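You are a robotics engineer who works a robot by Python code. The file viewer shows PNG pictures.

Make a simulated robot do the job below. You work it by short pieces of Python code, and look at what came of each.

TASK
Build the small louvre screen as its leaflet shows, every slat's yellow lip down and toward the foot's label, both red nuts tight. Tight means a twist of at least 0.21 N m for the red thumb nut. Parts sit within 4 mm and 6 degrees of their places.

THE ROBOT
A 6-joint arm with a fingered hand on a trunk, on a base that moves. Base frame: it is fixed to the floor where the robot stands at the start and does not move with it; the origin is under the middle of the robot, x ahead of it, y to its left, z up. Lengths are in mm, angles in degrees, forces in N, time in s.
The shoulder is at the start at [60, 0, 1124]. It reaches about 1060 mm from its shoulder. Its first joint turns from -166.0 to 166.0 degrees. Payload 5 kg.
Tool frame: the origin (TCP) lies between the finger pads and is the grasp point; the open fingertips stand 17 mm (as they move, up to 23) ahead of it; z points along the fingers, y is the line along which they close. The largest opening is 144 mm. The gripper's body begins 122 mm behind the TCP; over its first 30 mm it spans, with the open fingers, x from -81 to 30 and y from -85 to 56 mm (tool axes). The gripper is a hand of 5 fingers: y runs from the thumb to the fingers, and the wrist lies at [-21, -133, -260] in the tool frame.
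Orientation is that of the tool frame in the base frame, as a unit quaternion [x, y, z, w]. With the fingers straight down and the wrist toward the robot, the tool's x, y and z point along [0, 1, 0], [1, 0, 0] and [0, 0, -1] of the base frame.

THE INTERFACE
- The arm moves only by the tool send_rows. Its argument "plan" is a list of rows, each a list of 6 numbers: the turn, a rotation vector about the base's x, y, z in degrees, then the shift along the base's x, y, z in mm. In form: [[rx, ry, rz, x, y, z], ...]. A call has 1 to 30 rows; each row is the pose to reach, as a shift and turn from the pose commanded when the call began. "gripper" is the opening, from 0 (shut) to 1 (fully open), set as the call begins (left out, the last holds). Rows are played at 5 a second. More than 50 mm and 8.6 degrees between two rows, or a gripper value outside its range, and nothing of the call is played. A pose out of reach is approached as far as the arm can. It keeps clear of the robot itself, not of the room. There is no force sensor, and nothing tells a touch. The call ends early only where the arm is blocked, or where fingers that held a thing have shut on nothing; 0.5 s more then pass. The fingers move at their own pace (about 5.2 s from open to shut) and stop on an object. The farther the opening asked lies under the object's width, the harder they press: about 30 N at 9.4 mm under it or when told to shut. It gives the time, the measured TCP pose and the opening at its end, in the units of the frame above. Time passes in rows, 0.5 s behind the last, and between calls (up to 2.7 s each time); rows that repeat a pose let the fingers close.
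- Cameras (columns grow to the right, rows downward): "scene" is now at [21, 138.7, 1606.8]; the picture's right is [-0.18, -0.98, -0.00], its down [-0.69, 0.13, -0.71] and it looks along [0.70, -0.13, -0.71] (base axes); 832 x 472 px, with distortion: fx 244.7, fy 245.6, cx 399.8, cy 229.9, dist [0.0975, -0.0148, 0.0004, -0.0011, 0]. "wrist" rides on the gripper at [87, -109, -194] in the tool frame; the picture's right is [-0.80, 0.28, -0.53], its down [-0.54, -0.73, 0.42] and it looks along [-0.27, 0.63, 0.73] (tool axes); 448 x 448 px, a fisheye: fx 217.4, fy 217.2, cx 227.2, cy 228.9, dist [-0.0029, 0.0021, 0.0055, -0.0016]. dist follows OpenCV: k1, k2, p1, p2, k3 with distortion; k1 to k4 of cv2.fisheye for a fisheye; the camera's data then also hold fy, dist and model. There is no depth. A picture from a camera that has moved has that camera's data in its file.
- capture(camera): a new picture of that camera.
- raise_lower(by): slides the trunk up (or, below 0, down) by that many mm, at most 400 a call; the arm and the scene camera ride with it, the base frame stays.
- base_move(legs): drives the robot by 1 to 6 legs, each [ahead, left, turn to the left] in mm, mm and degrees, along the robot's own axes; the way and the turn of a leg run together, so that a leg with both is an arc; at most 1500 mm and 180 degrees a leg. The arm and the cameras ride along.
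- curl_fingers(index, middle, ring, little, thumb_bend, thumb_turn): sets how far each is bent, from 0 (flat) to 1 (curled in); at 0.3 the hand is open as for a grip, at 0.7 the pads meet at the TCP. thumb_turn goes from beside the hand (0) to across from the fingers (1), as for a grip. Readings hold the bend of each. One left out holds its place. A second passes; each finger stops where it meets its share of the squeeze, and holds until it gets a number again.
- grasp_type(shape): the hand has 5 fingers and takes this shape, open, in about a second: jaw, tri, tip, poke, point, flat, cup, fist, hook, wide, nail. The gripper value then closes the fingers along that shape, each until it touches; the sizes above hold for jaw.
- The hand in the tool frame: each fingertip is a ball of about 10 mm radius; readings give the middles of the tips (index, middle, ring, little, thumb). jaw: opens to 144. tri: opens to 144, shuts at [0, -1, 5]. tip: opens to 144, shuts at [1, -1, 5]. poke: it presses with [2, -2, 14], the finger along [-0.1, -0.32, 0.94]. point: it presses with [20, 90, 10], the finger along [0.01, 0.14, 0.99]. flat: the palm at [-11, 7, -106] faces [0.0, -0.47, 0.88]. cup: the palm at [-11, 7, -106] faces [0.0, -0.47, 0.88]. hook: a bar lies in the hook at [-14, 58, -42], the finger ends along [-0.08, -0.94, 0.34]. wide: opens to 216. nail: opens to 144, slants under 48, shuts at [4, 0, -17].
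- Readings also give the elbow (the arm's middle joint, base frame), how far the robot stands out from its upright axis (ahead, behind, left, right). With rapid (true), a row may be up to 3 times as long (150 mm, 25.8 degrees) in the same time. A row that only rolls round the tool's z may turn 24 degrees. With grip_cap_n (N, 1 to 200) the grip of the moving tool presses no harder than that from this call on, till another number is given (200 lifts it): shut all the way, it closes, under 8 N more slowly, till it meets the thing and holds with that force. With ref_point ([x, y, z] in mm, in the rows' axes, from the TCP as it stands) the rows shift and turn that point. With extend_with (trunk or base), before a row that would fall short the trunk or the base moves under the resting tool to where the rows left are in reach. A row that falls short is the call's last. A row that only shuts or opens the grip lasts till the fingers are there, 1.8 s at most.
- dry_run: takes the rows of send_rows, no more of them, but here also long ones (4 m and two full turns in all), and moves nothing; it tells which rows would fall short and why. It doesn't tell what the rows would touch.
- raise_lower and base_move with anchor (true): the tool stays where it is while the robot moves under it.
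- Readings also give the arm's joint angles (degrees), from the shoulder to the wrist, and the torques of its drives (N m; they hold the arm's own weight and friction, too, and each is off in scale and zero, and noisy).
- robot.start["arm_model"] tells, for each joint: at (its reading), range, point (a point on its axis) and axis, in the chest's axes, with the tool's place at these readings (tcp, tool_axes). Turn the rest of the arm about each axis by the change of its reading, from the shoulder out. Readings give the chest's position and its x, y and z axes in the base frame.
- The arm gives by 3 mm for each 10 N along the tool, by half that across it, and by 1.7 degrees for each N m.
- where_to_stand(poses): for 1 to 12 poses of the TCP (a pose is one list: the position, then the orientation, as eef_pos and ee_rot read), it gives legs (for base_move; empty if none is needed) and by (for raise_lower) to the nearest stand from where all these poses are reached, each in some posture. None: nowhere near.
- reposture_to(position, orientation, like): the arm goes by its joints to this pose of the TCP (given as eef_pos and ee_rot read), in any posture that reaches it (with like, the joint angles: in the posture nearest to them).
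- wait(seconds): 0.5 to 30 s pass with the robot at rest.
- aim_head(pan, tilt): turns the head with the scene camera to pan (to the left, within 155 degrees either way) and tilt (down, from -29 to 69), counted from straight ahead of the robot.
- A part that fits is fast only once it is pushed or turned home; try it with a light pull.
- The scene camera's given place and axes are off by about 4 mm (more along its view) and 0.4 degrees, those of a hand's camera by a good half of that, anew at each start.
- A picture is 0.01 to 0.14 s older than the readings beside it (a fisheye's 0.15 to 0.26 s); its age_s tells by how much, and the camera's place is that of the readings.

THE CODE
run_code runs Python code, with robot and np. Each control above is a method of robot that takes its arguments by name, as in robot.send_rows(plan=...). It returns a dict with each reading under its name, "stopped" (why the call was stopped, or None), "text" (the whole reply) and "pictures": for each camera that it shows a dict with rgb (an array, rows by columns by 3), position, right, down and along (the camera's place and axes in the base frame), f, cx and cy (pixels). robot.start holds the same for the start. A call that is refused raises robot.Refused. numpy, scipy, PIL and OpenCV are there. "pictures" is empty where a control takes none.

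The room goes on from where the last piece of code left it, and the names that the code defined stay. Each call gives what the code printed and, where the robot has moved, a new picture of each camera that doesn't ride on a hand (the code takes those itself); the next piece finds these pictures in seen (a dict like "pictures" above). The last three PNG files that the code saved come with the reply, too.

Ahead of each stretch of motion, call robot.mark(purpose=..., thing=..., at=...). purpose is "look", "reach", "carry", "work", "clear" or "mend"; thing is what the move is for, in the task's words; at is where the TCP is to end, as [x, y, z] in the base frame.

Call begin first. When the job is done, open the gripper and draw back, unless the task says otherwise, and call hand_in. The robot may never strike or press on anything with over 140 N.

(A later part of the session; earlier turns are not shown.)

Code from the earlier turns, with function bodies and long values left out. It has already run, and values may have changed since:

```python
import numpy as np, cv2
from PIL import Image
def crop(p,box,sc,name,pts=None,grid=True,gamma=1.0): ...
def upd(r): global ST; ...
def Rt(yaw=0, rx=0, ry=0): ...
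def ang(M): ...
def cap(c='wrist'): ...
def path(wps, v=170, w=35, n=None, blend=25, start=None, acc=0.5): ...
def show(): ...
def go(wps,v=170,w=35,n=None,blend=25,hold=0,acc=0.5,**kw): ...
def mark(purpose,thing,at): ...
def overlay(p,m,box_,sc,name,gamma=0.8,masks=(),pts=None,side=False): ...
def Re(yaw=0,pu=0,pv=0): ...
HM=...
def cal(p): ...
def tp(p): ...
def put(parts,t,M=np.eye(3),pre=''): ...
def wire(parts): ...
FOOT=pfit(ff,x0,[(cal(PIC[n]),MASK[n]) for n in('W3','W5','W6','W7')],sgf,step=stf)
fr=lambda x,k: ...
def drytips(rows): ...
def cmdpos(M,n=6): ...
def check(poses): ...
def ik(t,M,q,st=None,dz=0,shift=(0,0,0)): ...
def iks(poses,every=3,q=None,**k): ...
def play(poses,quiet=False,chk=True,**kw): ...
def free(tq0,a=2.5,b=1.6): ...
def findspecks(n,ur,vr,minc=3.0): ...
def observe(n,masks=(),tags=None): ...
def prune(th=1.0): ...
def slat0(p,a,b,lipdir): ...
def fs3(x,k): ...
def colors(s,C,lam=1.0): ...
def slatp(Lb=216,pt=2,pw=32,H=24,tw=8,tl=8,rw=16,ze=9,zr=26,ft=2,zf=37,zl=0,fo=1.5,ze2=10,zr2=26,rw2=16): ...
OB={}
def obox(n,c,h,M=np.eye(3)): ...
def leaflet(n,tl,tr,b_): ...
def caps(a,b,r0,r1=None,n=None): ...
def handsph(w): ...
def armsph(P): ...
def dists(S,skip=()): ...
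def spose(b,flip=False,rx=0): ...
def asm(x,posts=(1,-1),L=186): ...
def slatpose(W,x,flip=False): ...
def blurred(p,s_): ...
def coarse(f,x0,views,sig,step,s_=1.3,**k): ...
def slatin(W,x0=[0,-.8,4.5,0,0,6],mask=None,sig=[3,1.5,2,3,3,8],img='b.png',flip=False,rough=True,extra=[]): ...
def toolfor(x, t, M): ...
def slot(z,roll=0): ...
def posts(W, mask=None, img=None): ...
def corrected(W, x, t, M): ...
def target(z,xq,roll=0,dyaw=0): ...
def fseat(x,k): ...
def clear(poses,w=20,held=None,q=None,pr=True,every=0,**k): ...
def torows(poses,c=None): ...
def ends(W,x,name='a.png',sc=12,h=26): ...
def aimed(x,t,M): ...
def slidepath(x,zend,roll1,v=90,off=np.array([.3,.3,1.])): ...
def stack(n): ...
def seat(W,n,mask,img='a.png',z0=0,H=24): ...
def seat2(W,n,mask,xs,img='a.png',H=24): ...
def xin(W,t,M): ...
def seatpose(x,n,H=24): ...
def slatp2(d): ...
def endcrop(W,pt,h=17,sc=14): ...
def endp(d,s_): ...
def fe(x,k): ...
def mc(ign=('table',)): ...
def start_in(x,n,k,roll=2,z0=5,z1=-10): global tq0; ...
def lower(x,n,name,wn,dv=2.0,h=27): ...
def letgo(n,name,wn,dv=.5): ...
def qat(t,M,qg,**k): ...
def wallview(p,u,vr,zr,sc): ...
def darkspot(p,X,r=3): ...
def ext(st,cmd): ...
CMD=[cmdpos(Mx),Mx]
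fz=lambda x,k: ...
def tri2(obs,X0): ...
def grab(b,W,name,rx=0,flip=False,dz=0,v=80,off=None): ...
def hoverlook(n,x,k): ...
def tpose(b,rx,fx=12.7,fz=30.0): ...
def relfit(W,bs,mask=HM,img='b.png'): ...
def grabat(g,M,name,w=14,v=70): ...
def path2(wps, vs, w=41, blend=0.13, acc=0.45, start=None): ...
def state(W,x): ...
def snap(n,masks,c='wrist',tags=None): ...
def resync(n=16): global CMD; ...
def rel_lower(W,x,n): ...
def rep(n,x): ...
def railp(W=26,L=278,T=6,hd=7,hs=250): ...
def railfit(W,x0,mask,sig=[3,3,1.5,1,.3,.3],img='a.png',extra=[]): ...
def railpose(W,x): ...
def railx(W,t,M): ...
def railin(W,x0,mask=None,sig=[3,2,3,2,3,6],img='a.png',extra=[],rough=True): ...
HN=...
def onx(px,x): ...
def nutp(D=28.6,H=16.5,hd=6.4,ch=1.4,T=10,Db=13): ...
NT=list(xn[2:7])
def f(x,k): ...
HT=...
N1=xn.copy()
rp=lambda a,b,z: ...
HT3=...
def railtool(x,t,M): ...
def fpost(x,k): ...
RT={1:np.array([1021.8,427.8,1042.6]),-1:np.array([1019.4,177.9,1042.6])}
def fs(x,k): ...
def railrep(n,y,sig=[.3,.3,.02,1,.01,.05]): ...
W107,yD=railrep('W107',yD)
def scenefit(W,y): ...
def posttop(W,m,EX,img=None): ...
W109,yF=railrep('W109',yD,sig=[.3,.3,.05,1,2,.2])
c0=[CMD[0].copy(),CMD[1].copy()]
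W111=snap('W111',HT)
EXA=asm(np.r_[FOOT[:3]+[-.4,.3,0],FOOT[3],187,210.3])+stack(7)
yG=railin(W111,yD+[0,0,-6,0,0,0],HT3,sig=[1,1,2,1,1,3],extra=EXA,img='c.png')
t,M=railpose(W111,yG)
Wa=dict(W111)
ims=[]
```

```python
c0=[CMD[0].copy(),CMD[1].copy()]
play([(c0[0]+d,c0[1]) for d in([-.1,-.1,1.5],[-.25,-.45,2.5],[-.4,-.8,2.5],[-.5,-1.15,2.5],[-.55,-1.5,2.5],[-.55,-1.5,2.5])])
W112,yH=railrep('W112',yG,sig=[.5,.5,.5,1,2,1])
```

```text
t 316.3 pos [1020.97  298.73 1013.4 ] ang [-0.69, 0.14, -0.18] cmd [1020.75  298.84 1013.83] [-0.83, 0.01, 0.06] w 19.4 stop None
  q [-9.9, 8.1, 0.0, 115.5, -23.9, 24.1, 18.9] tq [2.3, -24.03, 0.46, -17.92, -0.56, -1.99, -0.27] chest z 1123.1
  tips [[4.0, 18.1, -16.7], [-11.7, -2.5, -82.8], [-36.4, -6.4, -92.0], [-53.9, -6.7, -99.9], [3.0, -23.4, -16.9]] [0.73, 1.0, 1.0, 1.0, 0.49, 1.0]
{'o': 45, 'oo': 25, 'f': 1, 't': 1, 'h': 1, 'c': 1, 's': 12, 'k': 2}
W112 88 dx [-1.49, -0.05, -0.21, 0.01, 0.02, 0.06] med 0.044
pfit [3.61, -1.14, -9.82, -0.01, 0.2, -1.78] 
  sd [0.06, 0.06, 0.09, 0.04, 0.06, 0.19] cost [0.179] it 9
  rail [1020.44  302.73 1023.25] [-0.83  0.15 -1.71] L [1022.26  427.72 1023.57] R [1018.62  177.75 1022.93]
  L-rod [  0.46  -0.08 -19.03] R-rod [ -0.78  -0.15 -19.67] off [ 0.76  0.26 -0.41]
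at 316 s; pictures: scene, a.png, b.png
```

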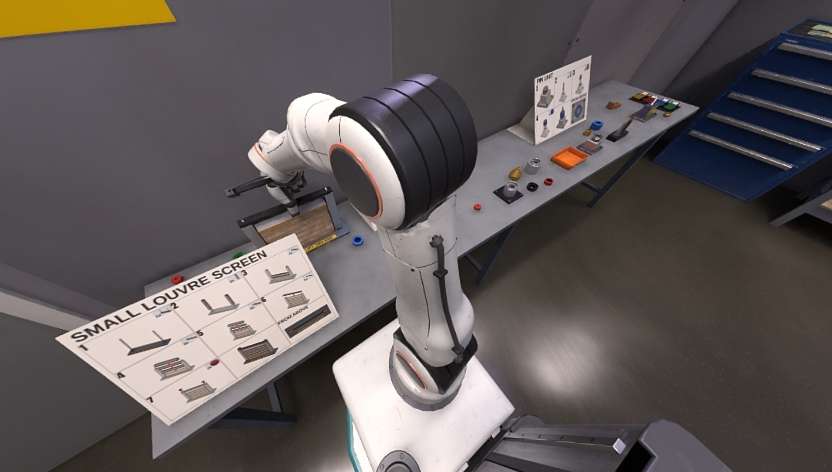

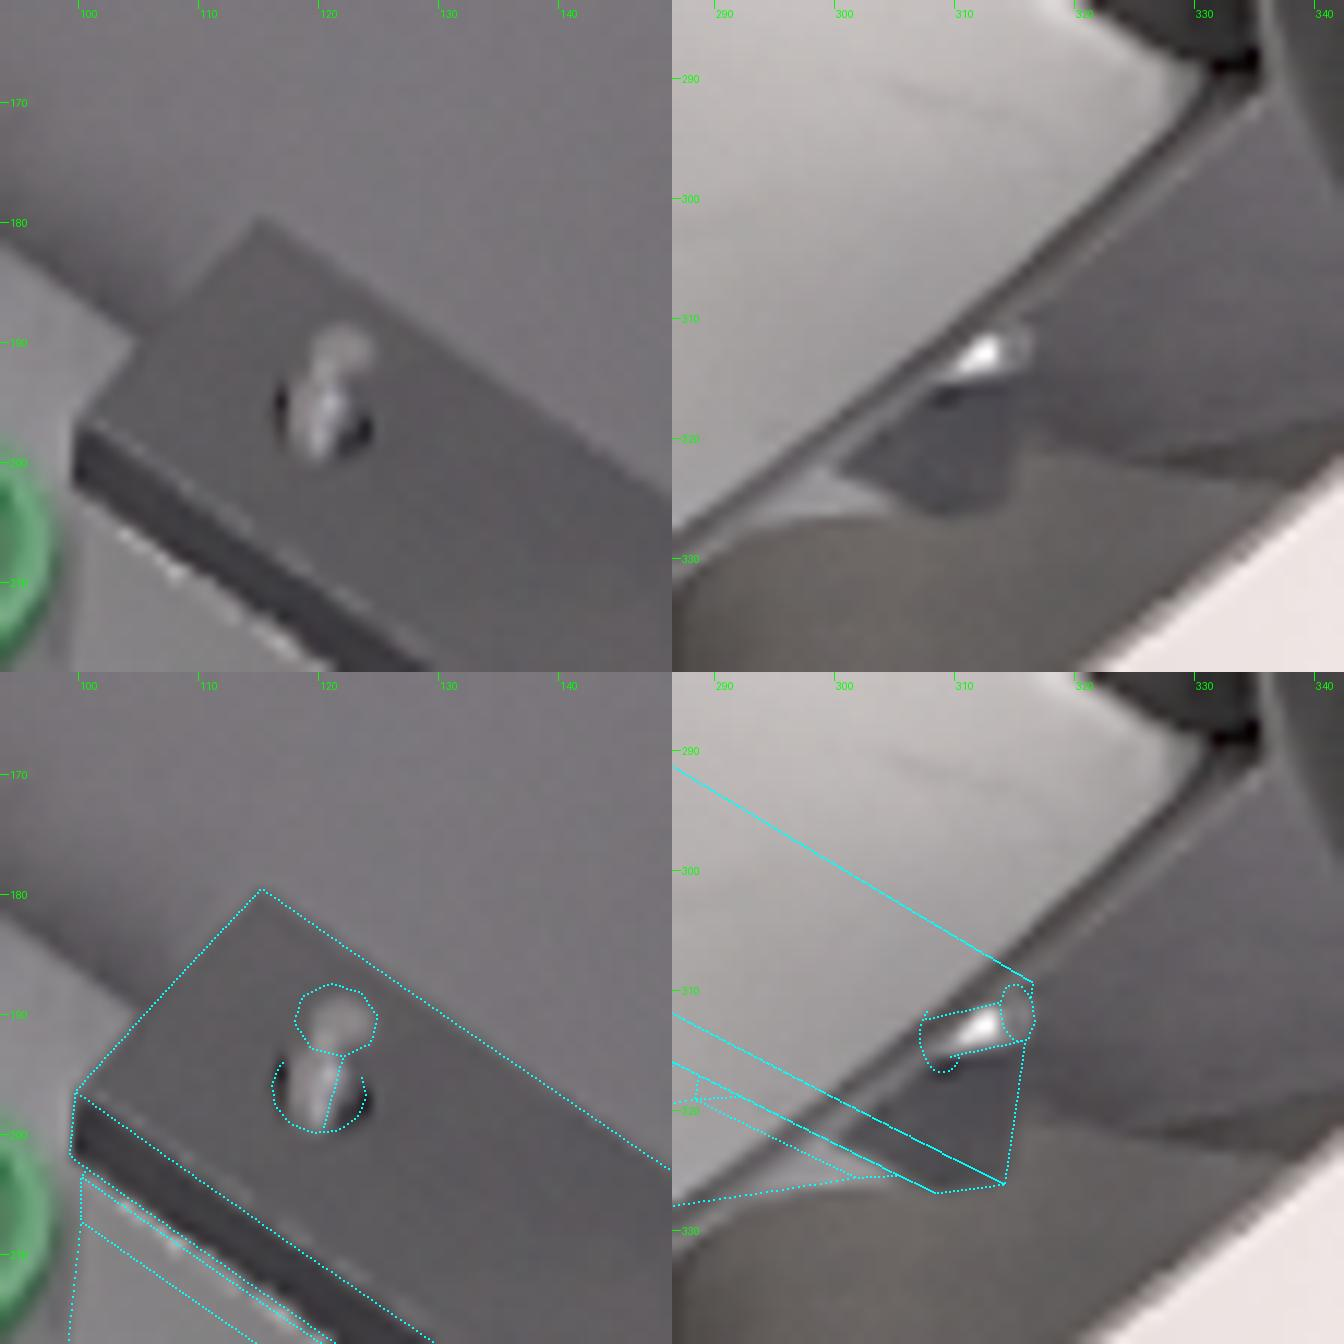

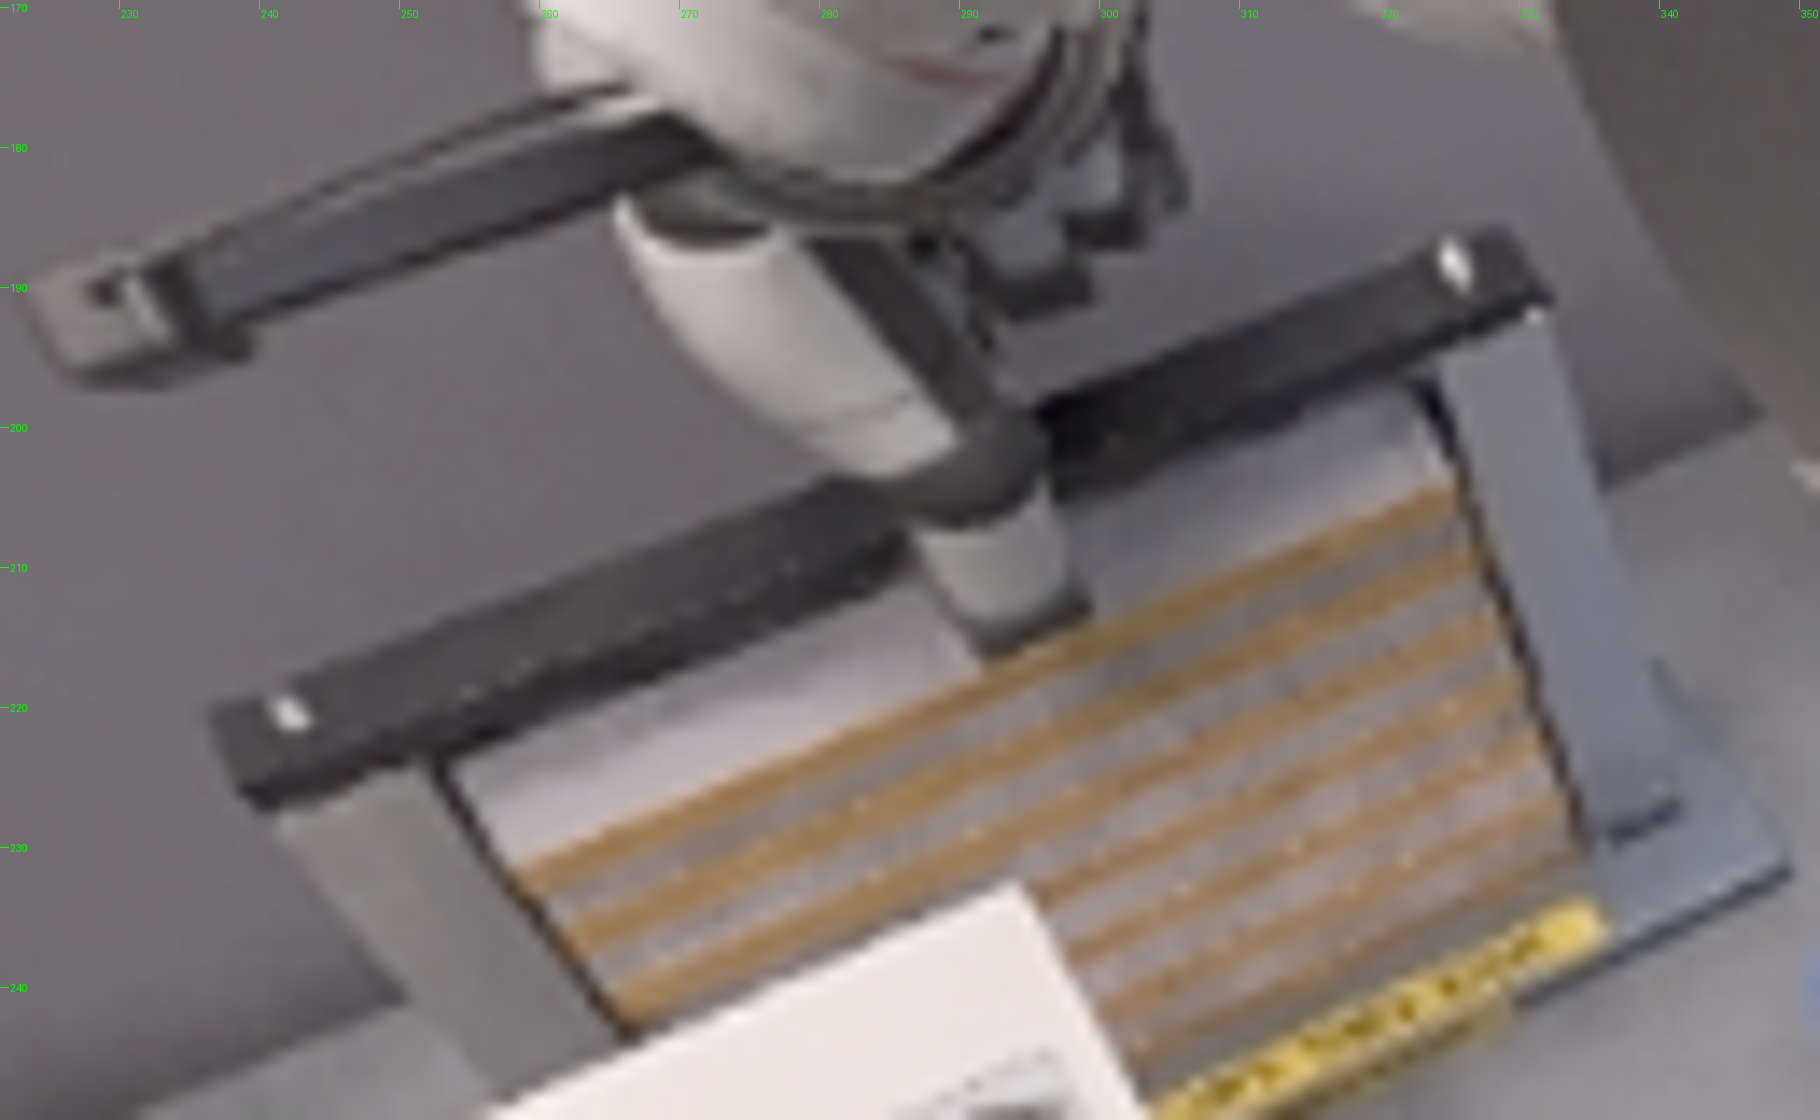

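```python
c0=[CMD[0].copy(),CMD[1].copy()]
play([(c0[0]+[0,0,-z],c0[1]) for z in(1.8,4,5.5,5.5)])
W113,yI=railrep('W113',yH+[0,0,-.5,0,0,0],sig=[.5,.5,.8,1,2,1])
```

```text
t 317.2 pos [1020.17  297.48 1008.2 ] ang [-0.69, 0.14, -0.18] cmd [1020.75  298.84 1008.33] [-0.83, 0.01, 0.06] w 19.6 stop None
  q [-10.0, 8.3, 0.0, 115.9, -24.3, 23.3, 19.6] tq [1.77, -23.91, 0.09, -17.5, -0.33, -1.8, -0.25] chest z 1123.1
  tips [[4.0, 18.1, -16.7], [-11.7, -2.5, -82.8], [-36.4, -6.4, -92.0], [-53.9, -6.7, -99.9], [4.0, -21.7, -17.6]] [0.73, 1.0, 1.0, 1.0, 0.49, 1.0]
{'o': 42, 'oo': 24, 'f': 1, 't': 1, 'h': 1, 'c': 1, 's': 11, 'k': 2}
W113 83 dx [0.57, -0.88, 0.78, 0.06, -0.07, -0.1] med 0.039
pfit [4.19, -0.51, -9.67, -0.2, -0.58, -1.12] 
  sd [0.05, 0.06, 0.09, 0.03, 0.05, 0.18] cost [0.198] it 8
  rail [1020.56  302.39 1019.37] [-0.97 -0.7  -1.07] L [1022.67  427.36 1017.84] R [1018.44  177.41 1020.9 ]
  L-rod [  0.87  -0.44 -24.76] R-rod [ -0.96  -0.49 -21.7 ] off [ 0.25 -0.67  1.37]
at 317 s; pictures: scene, a.png, b.png
```

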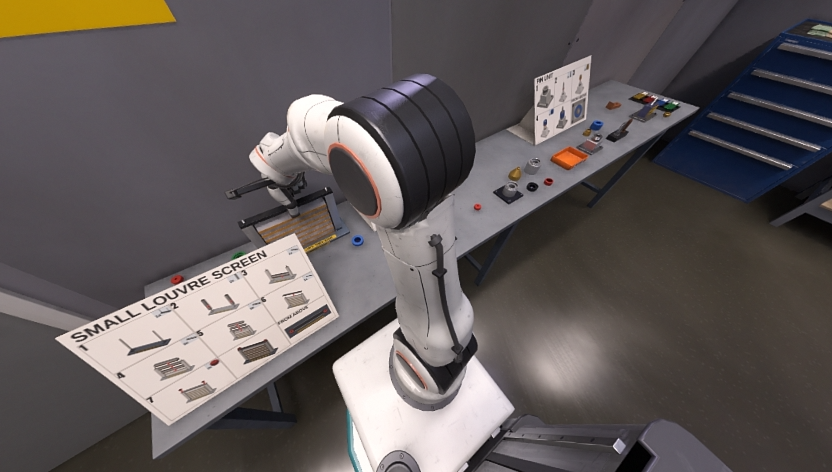

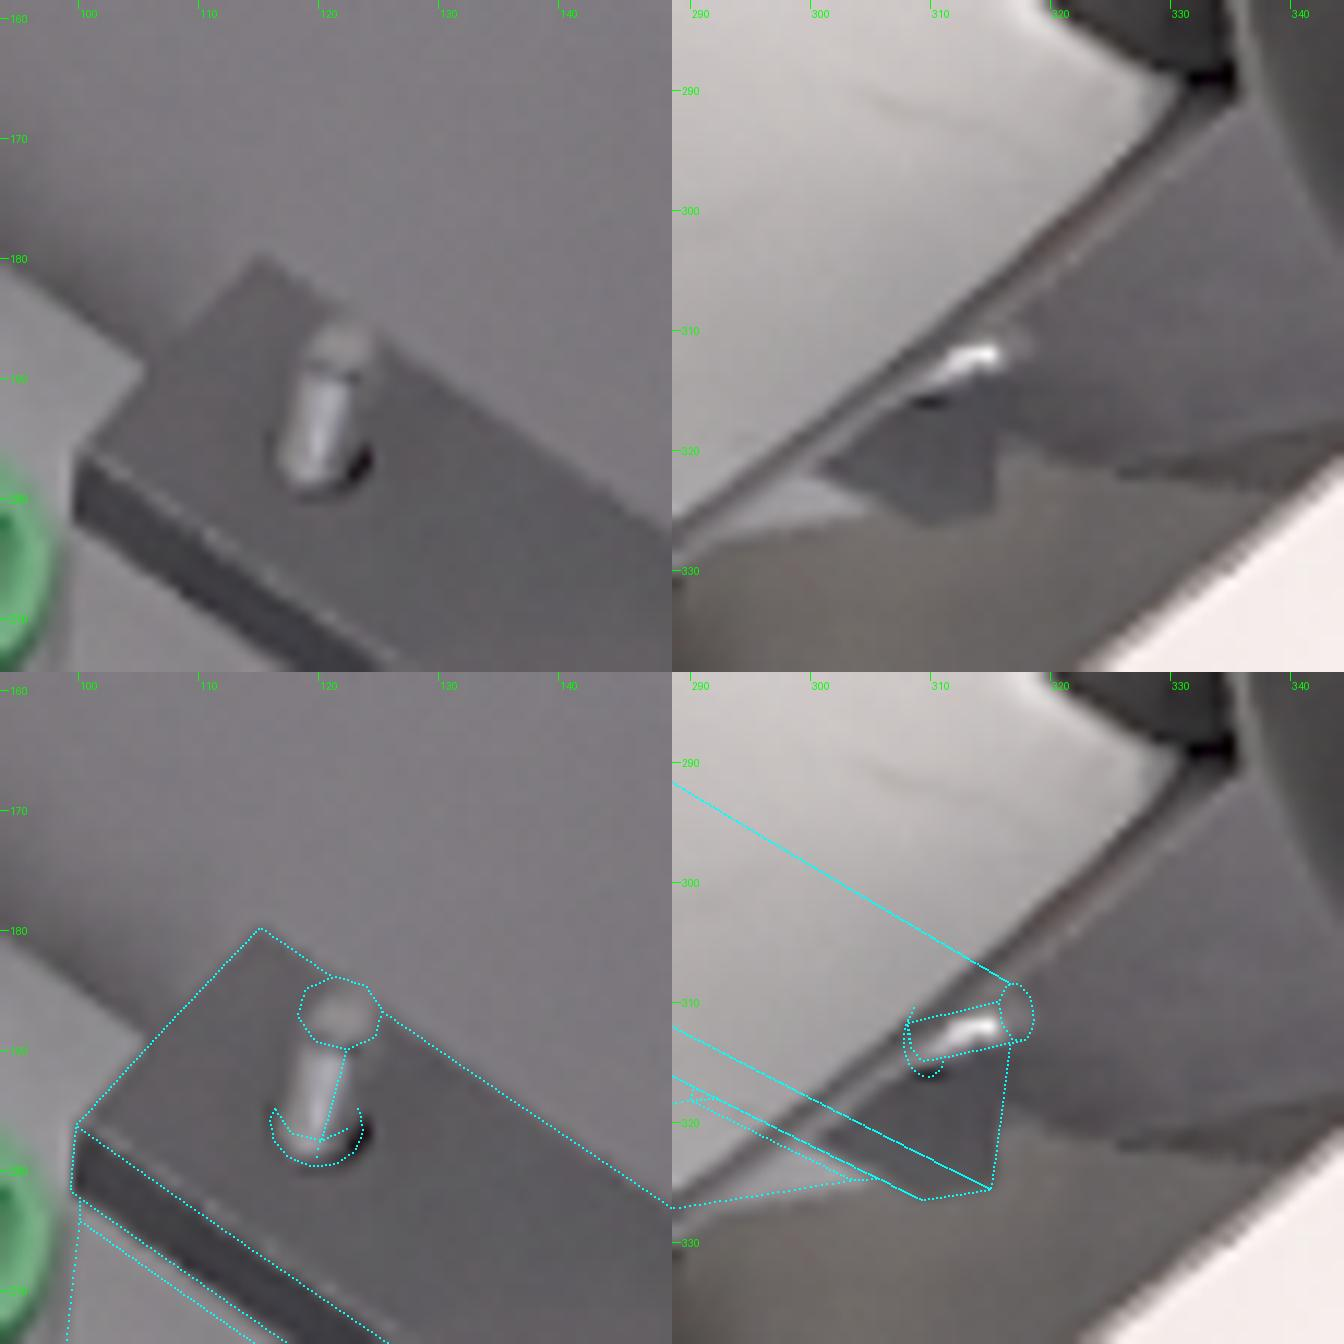

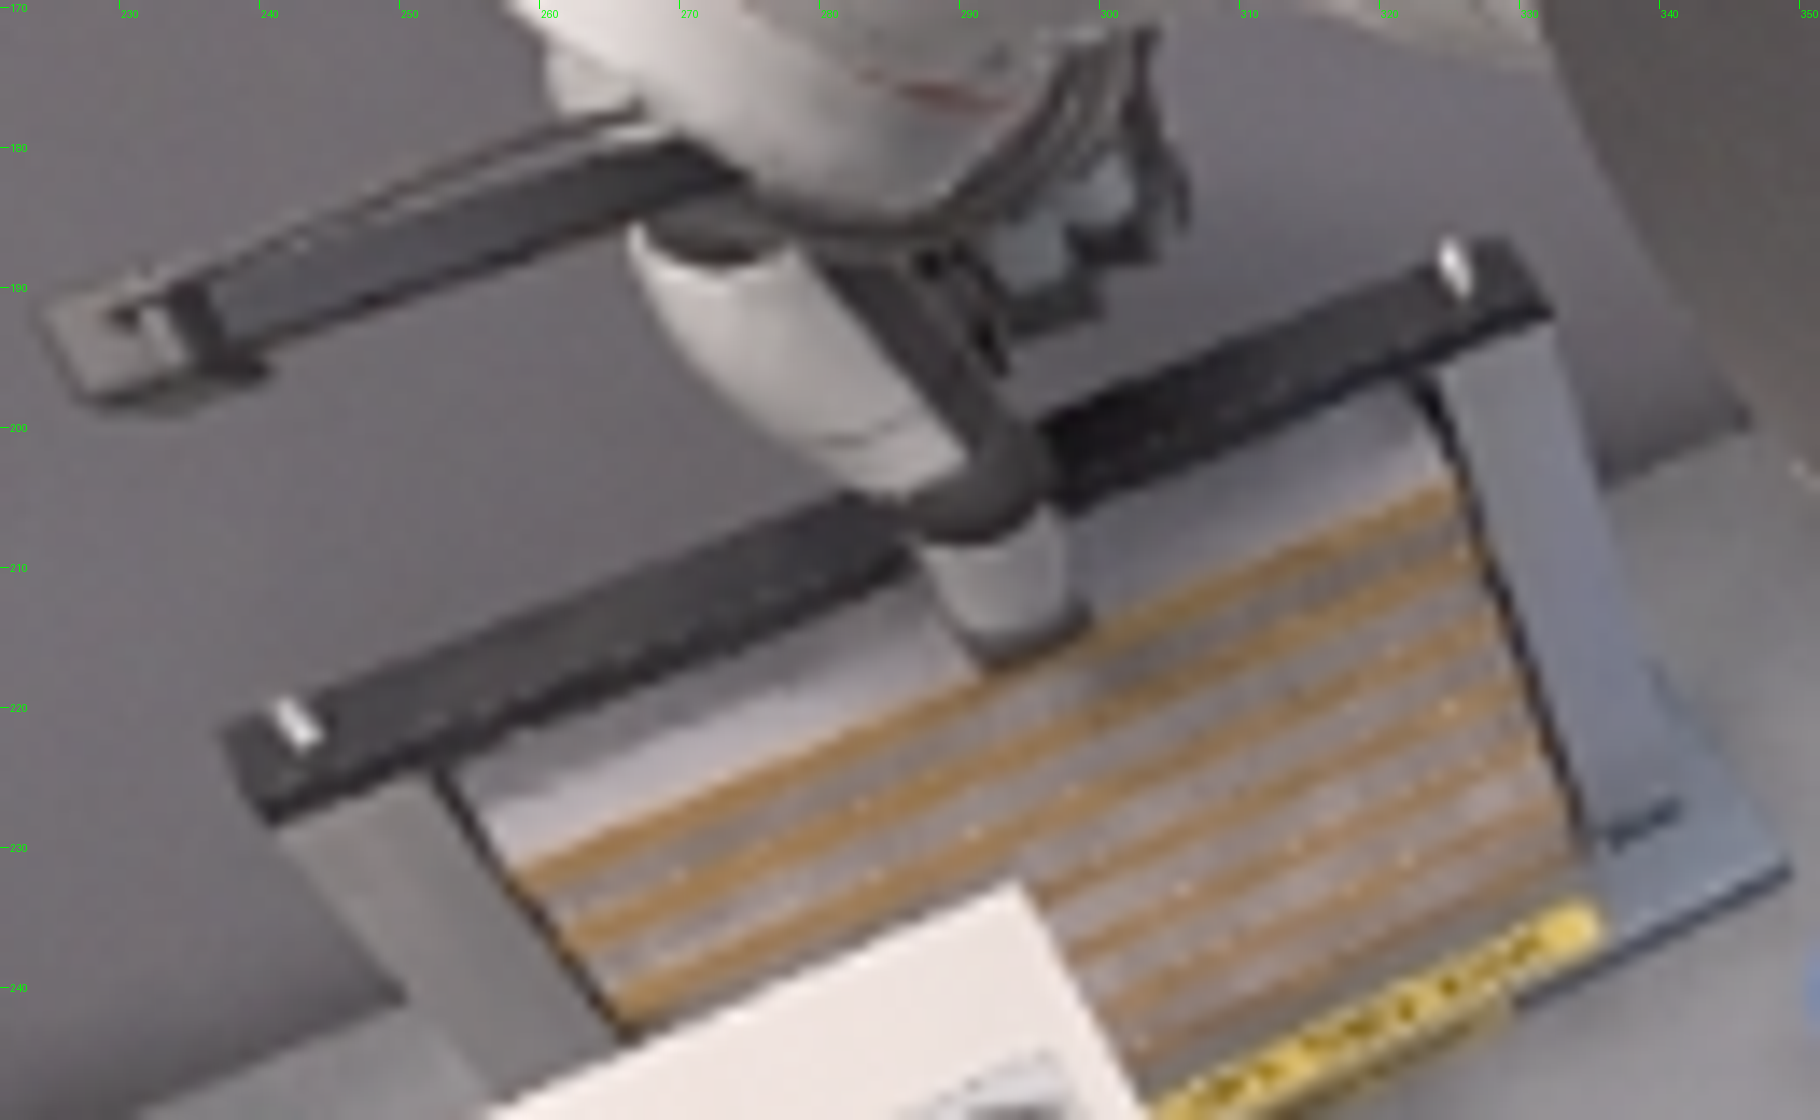

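```python
c0=[CMD[0].copy(),CMD[1].copy()]; tg=np.array([1003,262,1068.])
mark('clear','top rail',tg)
ps=[(c0[0],c0[1])]*2+path([(c0[0]+[0,-4,32],None),(tg,Rt(0))],v=130,blend=15); ps+=[ps[-1]]
play(ps,gripper=42/144)
W114=snap('W114',HN)
EXA=asm(np.r_[FOOT[:3]+[-.4,.3,0],FOOT[3],187,210.3])+stack(7)
xq=railfit(W114,[1020.6,302.8,1019.4,FOOT[3],0,0],HN,sig=[.4,.4,3,.2,.1,.3],extra=EXA)
r=upd(robot.grasp_type(shape='tri')); show()
crop(cap('scene'),(222,170,352,250),14,'b.png',gamma=.7)
```

```text
t 320.4 pos [1002.16  261.9  1067.  ] ang [0.3, -0.09, -0.07] cmd [1003.  262. 1068.] [-0.0, 0.0, 0.0] w 40.7 stop None
  q [-5.2, 0.8, 0.0, 116.0, -14.2, 30.4, 1.7] tq [1.46, -20.52, 0.2, -18.62, -0.31, -2.15, -0.3] chest z 1123.1
  tips [[1.9, 31.0, -15.9], [-13.4, -5.8, -67.4], [-34.9, -9.9, -78.4], [-50.9, -12.4, -88.8], [2.0, -32.6, -18.2]] [0.69, 0.93, 0.95, 0.96, 0.48, 1.0]
{'o': 66, 'oo': 40, 'f': 2, 'h': 1, 'c': 1, 's': 15, 'k': 2}
W114 127 dx [-0.84, -2.33, 1.17, -0.27, 0.27, 0.46] med 0.037
pfit [1020.44, 302.51, 1017.13, -0.53, 0.06, -0.88] 
  sd [0.06, 0.09, 0.11, 0.03, 0.06, 0.2] cost [0.203] it 10
t 321.3 pos [1002.08  262.19 1066.9 ] ang [0.3, -0.09, -0.07] cmd [1003.  262. 1068.] [-0.0, 0.0, 0.0] w 137.0 stop None
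  q [-5.3, 0.8, 0.0, 115.9, -14.2, 30.4, 1.7] tq [1.91, -21.52, 0.24, -18.39, -0.35, -2.13, -0.25] chest z 1123.1
  tips [[10.7, 74.2, 6.5], [-13.4, 79.6, 4.7], [-34.9, -9.9, -78.4], [-50.9, -12.4, -88.8], [-0.2, -82.0, 2.7]] [0.33, 0.32, 0.95, 0.96, 0.31, 0.98]
at 321 s; pictures: scene, a.png, b.png
```

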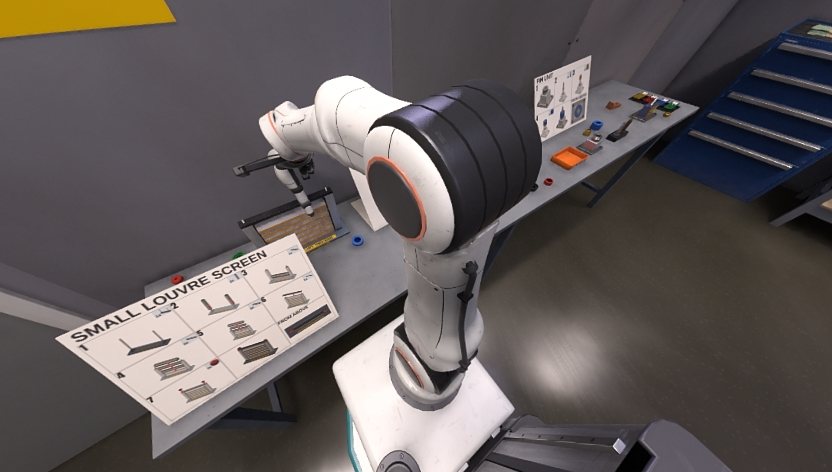

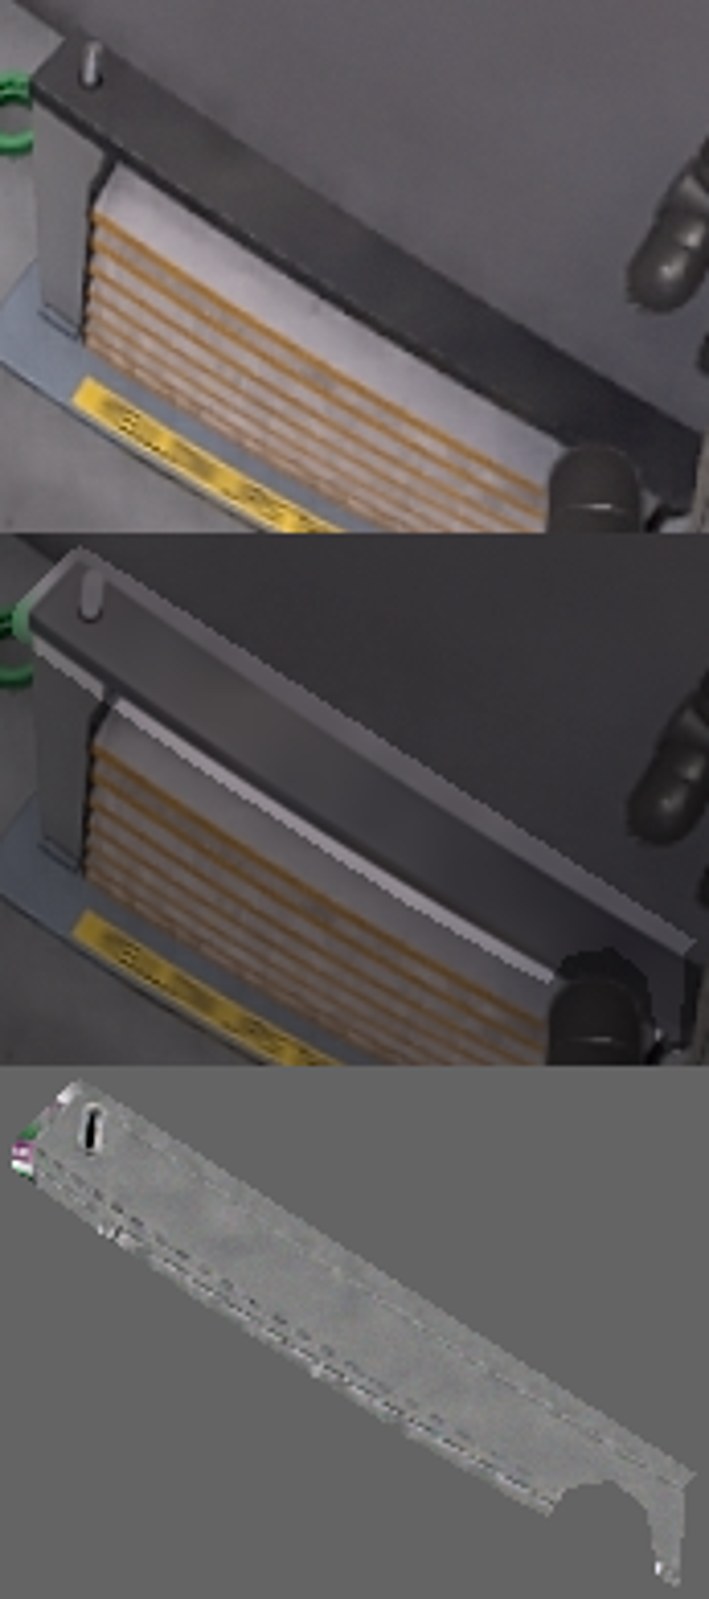

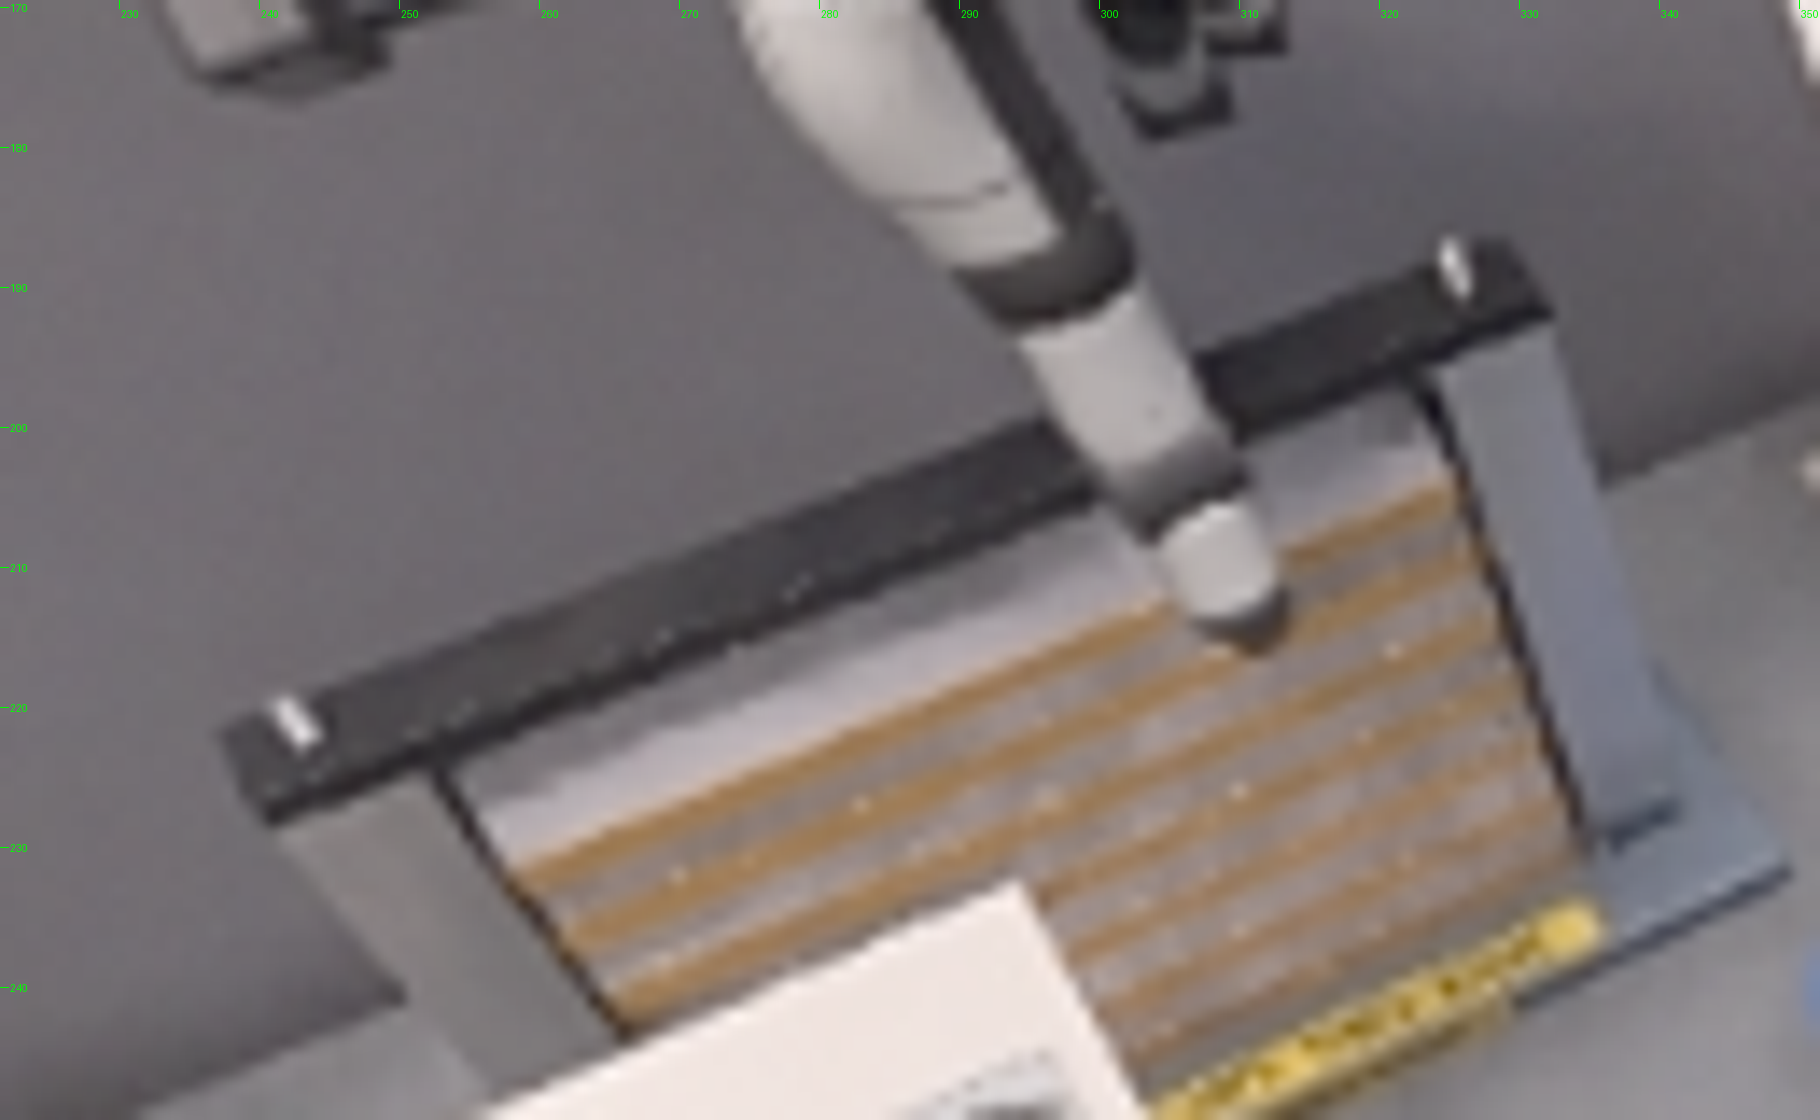

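```python
OB.pop('nut1',None); obox('rail',[1020.6,302.8,1024],[13,140,5])
for k_,s_ in(('rodL',1),('rodR',-1)): obox(k_,RT[s_]-[0,0,10],[3,3,10])
Mn=Rt(0); pg=np.array([N1[0]-.8,N1[1],860.])
ps=path([(np.array([925,150,1062.]),Mn),(pg+[5,30,50],Mn),(pg,Mn)],v=210,blend=45,acc=.6); ps+=[ps[-1]]
clear(ps[:8],w=130); clear(ps[6:],w=90,q=np.r_[clear.Q[6][:2],0,clear.Q[6][2:]]); print(check(ps))
```

```text
8 rows;  clear {('hand', 'rail'): (15, 4), ('hand', 'postR'): (27, 4), ('hand', 'rodR'): (6, 3), ('hand', 'stack'): (34, 3), ('hand', 'optic'): (25, 6)} 
  qmin [ -4.35  -9.28 116.36 -12.93  29.82 -69.01] qmax [ 30.23   0.22 129.07  30.07  34.16  -0.05] qend [ 30.23  -5.38 128.65  30.07  34.16 -69.01] maxstep [ 6.07  3.12  3.42  7.67  1.63 12.3 ]
16 rows;  clear {('hand', 'table'): (25, 15)} 
  qmin [  24.37   -7.64   83.64   24.36   32.53 -117.88] qmax [ 69.77  45.08 129.07  39.61  57.22 -57.98] qend [  69.77   45.08   83.64   33.61   57.1  -117.88] maxstep [ 5.86  5.22  6.    5.72  2.6  11.02]
True
at 321 s; pictures: scene
```

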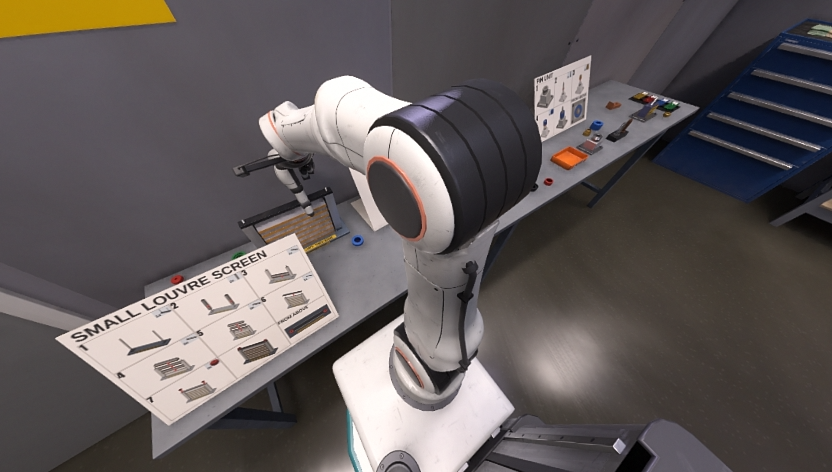

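```python
ps=path([(np.array([930,160,1084.]),Mn),(pg+[5,30,50],Mn),(pg,Mn)],v=210,blend=45,acc=.6); ps+=[ps[-1]]
clear(ps[:8],w=125); assert mc()>13
mark('reach','first red nut',[N1[0]-.8,N1[1],839.6])
play(ps,gripper=38/144)
W115=snap('W115',HM); tt,Mt=tp(W115); print('true',tt,ang(Mt),'off',tt-CMD[0])
overlay(cal(W115),wire(put(nutp(*NT),N1)),(180,225,270,325),10,'b.png',gamma=.7,side=True)
```

```text
8 rows;  clear {('hand', 'rail'): (32, 2), ('hand', 'rodR'): (22, 3), ('hand', 'optic'): (34, 6)} 
  qmin [ -4.35 -10.38 116.29 -12.95  30.89 -66.82] qmax [ 30.16   0.14 127.56  27.23  36.13  -0.13] qend [ 30.16  -6.27 127.37  27.23  36.13 -66.82] maxstep [ 6.05  3.51  2.85  7.27  1.32 11.63]
t 326.7 pos [ 786.42 -359.82  858.2 ] ang [0.3, -0.16, 0.02] cmd [ 786.1  -358.56  860.  ] [0.0, 0.0, 0.0] w 38.7 stop None
  q [69.7, 44.7, 0.0, 84.3, 34.1, 56.8, -118.5] tq [2.46, -34.63, 0.26, -15.66, 1.51, 0.97, -0.24] chest z 1124.8
  tips [[12.5, 28.4, 6.1], [-12.5, 29.0, 5.3], [-34.9, -9.9, -78.4], [-51.8, -11.8, -87.0], [0.4, -29.8, 3.8]] [0.59, 0.6, 0.95, 0.96, 0.59, 1.0]
{'o': 75, 'oo': 48, 'h': 1, 's': 3}
W115 127 dx [0.03, 0.16, 0.1, 0.02, 0.0, 0.09] med 0.052
true [ 784.76 -359.74  859.37] [ 0.11 -0.18  0.03] off [-1.34 -1.18 -0.63]
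at 327 s; pictures: scene, b.png
```

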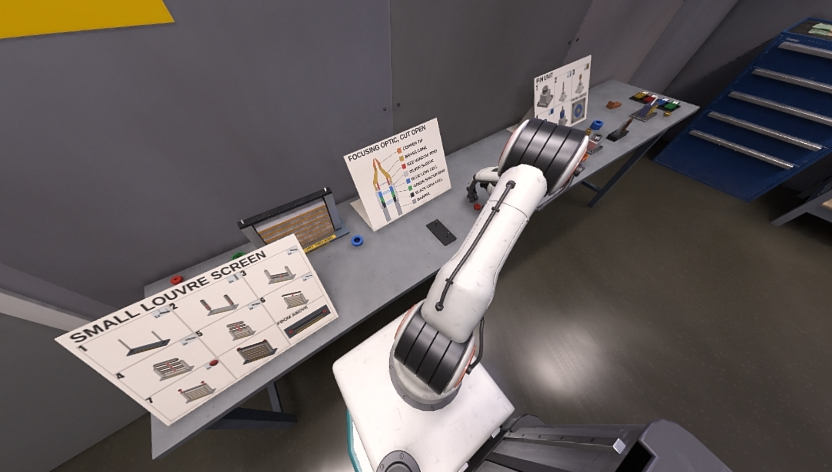

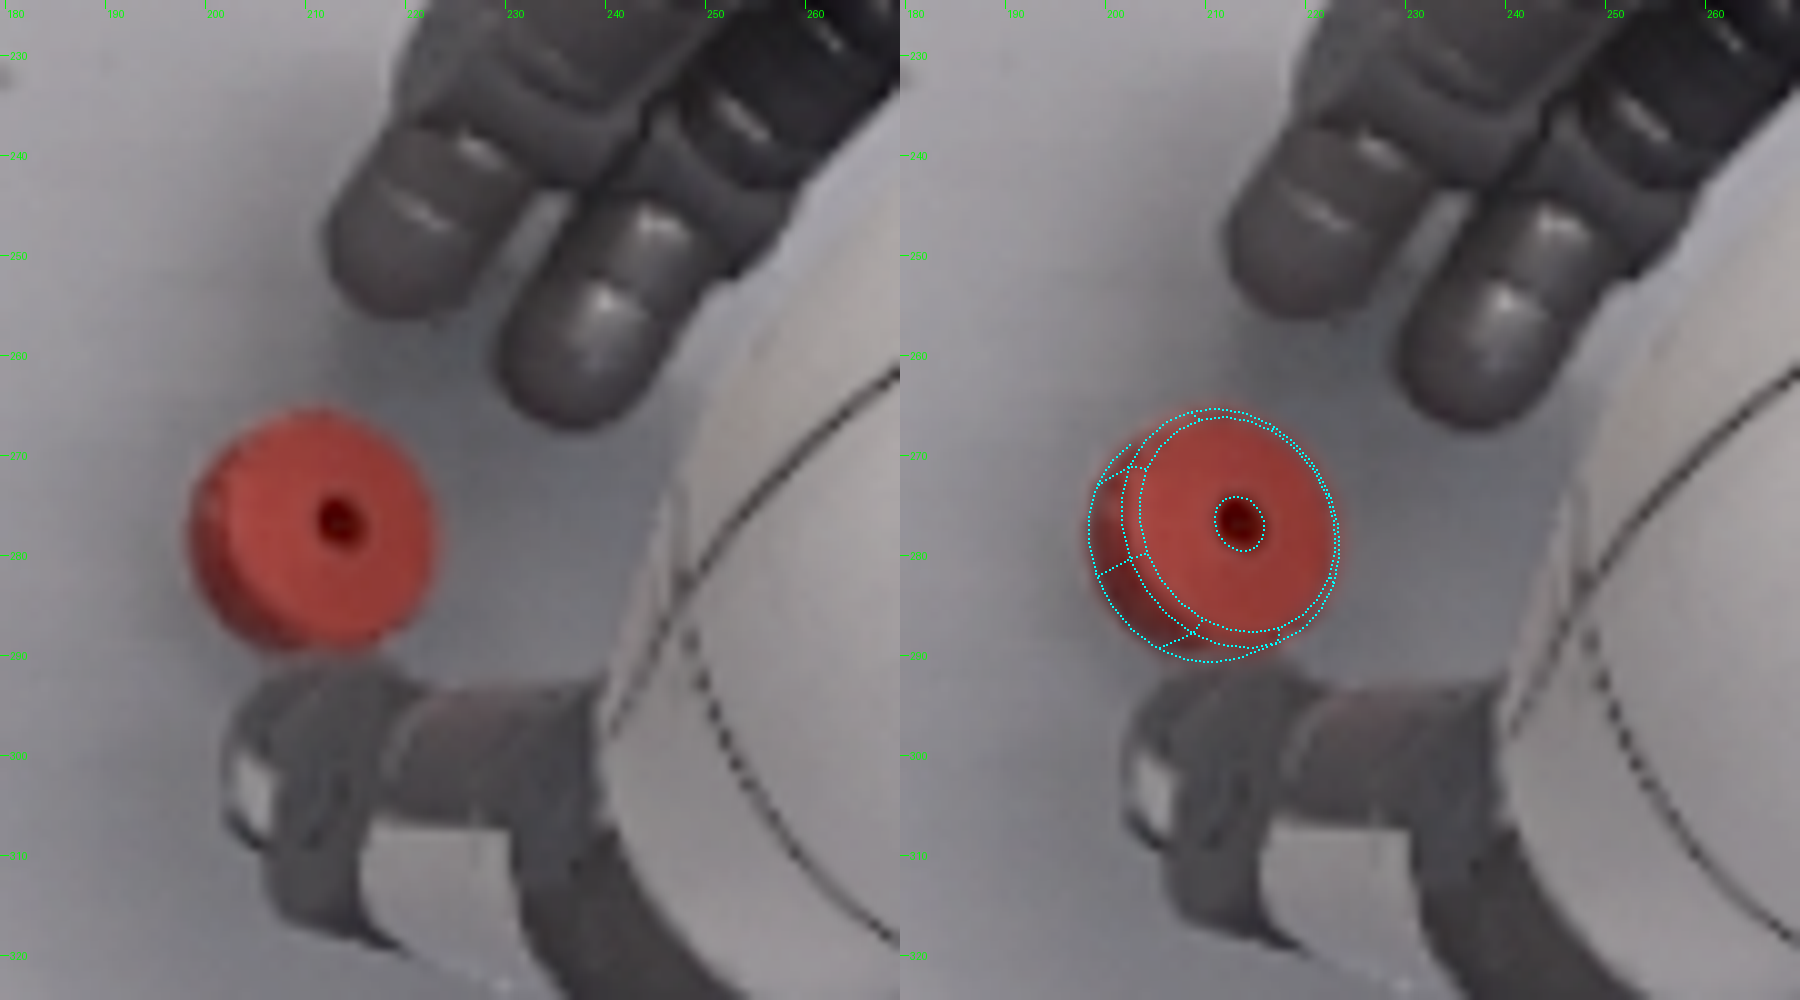

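```python
g=np.array([787.1,-357.5,839.3])
go([(g,Mn)],v=45,acc=.4)
W116=snap('W116',HM); tt,Mt=tp(W116); print('true',tt,ang(Mt),'off',tt-CMD[0],'nut in tool',Mt.T@(N1-tt))
assert np.abs((Mt.T@(N1-tt))[:2]-[0,.8]).max()<1.8
play([(g,Mn)]*2,gripper=0,grip_cap_n=14)
W117=snap('W117',HM); tt,Mt=tp(W117); print('true',tt,ang(Mt),'off',tt-CMD[0],'nut in tool',Mt.T@(N1-tt))
n0=railx(W117,N1,np.eye(3))
overlay(cal(W117),wire(put(nutp(*NT),N1)),(180,225,270,325),10,'b.png',gamma=.7,side=True)
```

```text
t 328.0 pos [ 786.63 -355.93  838.3 ] ang [0.3, -0.16, 0.02] cmd [ 787.1 -357.5  839.3] [0.0, 0.0, 0.0] w 38.7 stop None
  q [69.6, 46.5, 0.0, 84.4, 35.9, 55.3, -119.8] tq [1.36, -35.17, 0.37, -15.56, 1.71, 0.86, -0.29] chest z 1124.8
  tips [[12.5, 28.4, 6.1], [-12.5, 29.0, 5.3], [-34.9, -9.9, -78.4], [-51.8, -11.8, -87.0], [0.4, -29.8, 3.8]] [0.59, 0.6, 0.95, 0.96, 0.59, 1.0]
{'o': 68, 'oo': 43, 'h': 1, 's': 4}
W116 116 dx [-0.69, 0.5, -0.44, -0.03, 0.02, -0.01] med 0.059
true [ 786.53 -357.43  840.57] [ 0.17 -0.08  0.08] off [-0.57  0.07  1.27] nut in tool [-1.16  0.33 20.36]
t 329.9 pos [ 786.72 -355.91  838.5 ] ang [0.3, -0.16, 0.02] cmd [ 787.1 -357.5  839.3] [0.0, 0.0, 0.0] w 20.2 stop None
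  q [69.5, 46.5, 0.0, 84.4, 35.9, 55.3, -119.8] tq [2.01, -34.58, 0.33, -15.38, 1.53, 0.99, -0.29] chest z 1124.8
  tips [[13.0, 17.9, 4.9], [-12.1, 21.1, 5.7], [-35.2, -9.5, -88.8], [-52.1, -8.5, -96.9], [1.7, -21.4, 4.3]] [0.66, 0.64, 1.0, 1.0, 0.64, 1.0]
{'o': 68, 'oo': 42, 'h': 1, 's': 4}
W117 115 dx [-1.29, 0.33, 0.2, -0.04, 0.06, -0.02] med 0.063
true [ 786.92 -357.23  840.12] [ 0.15 -0.11  0.01] off [-0.18  0.27  0.82] nut in tool [-1.33 -0.06 19.91]
at 330 s; pictures: scene, b.png
```

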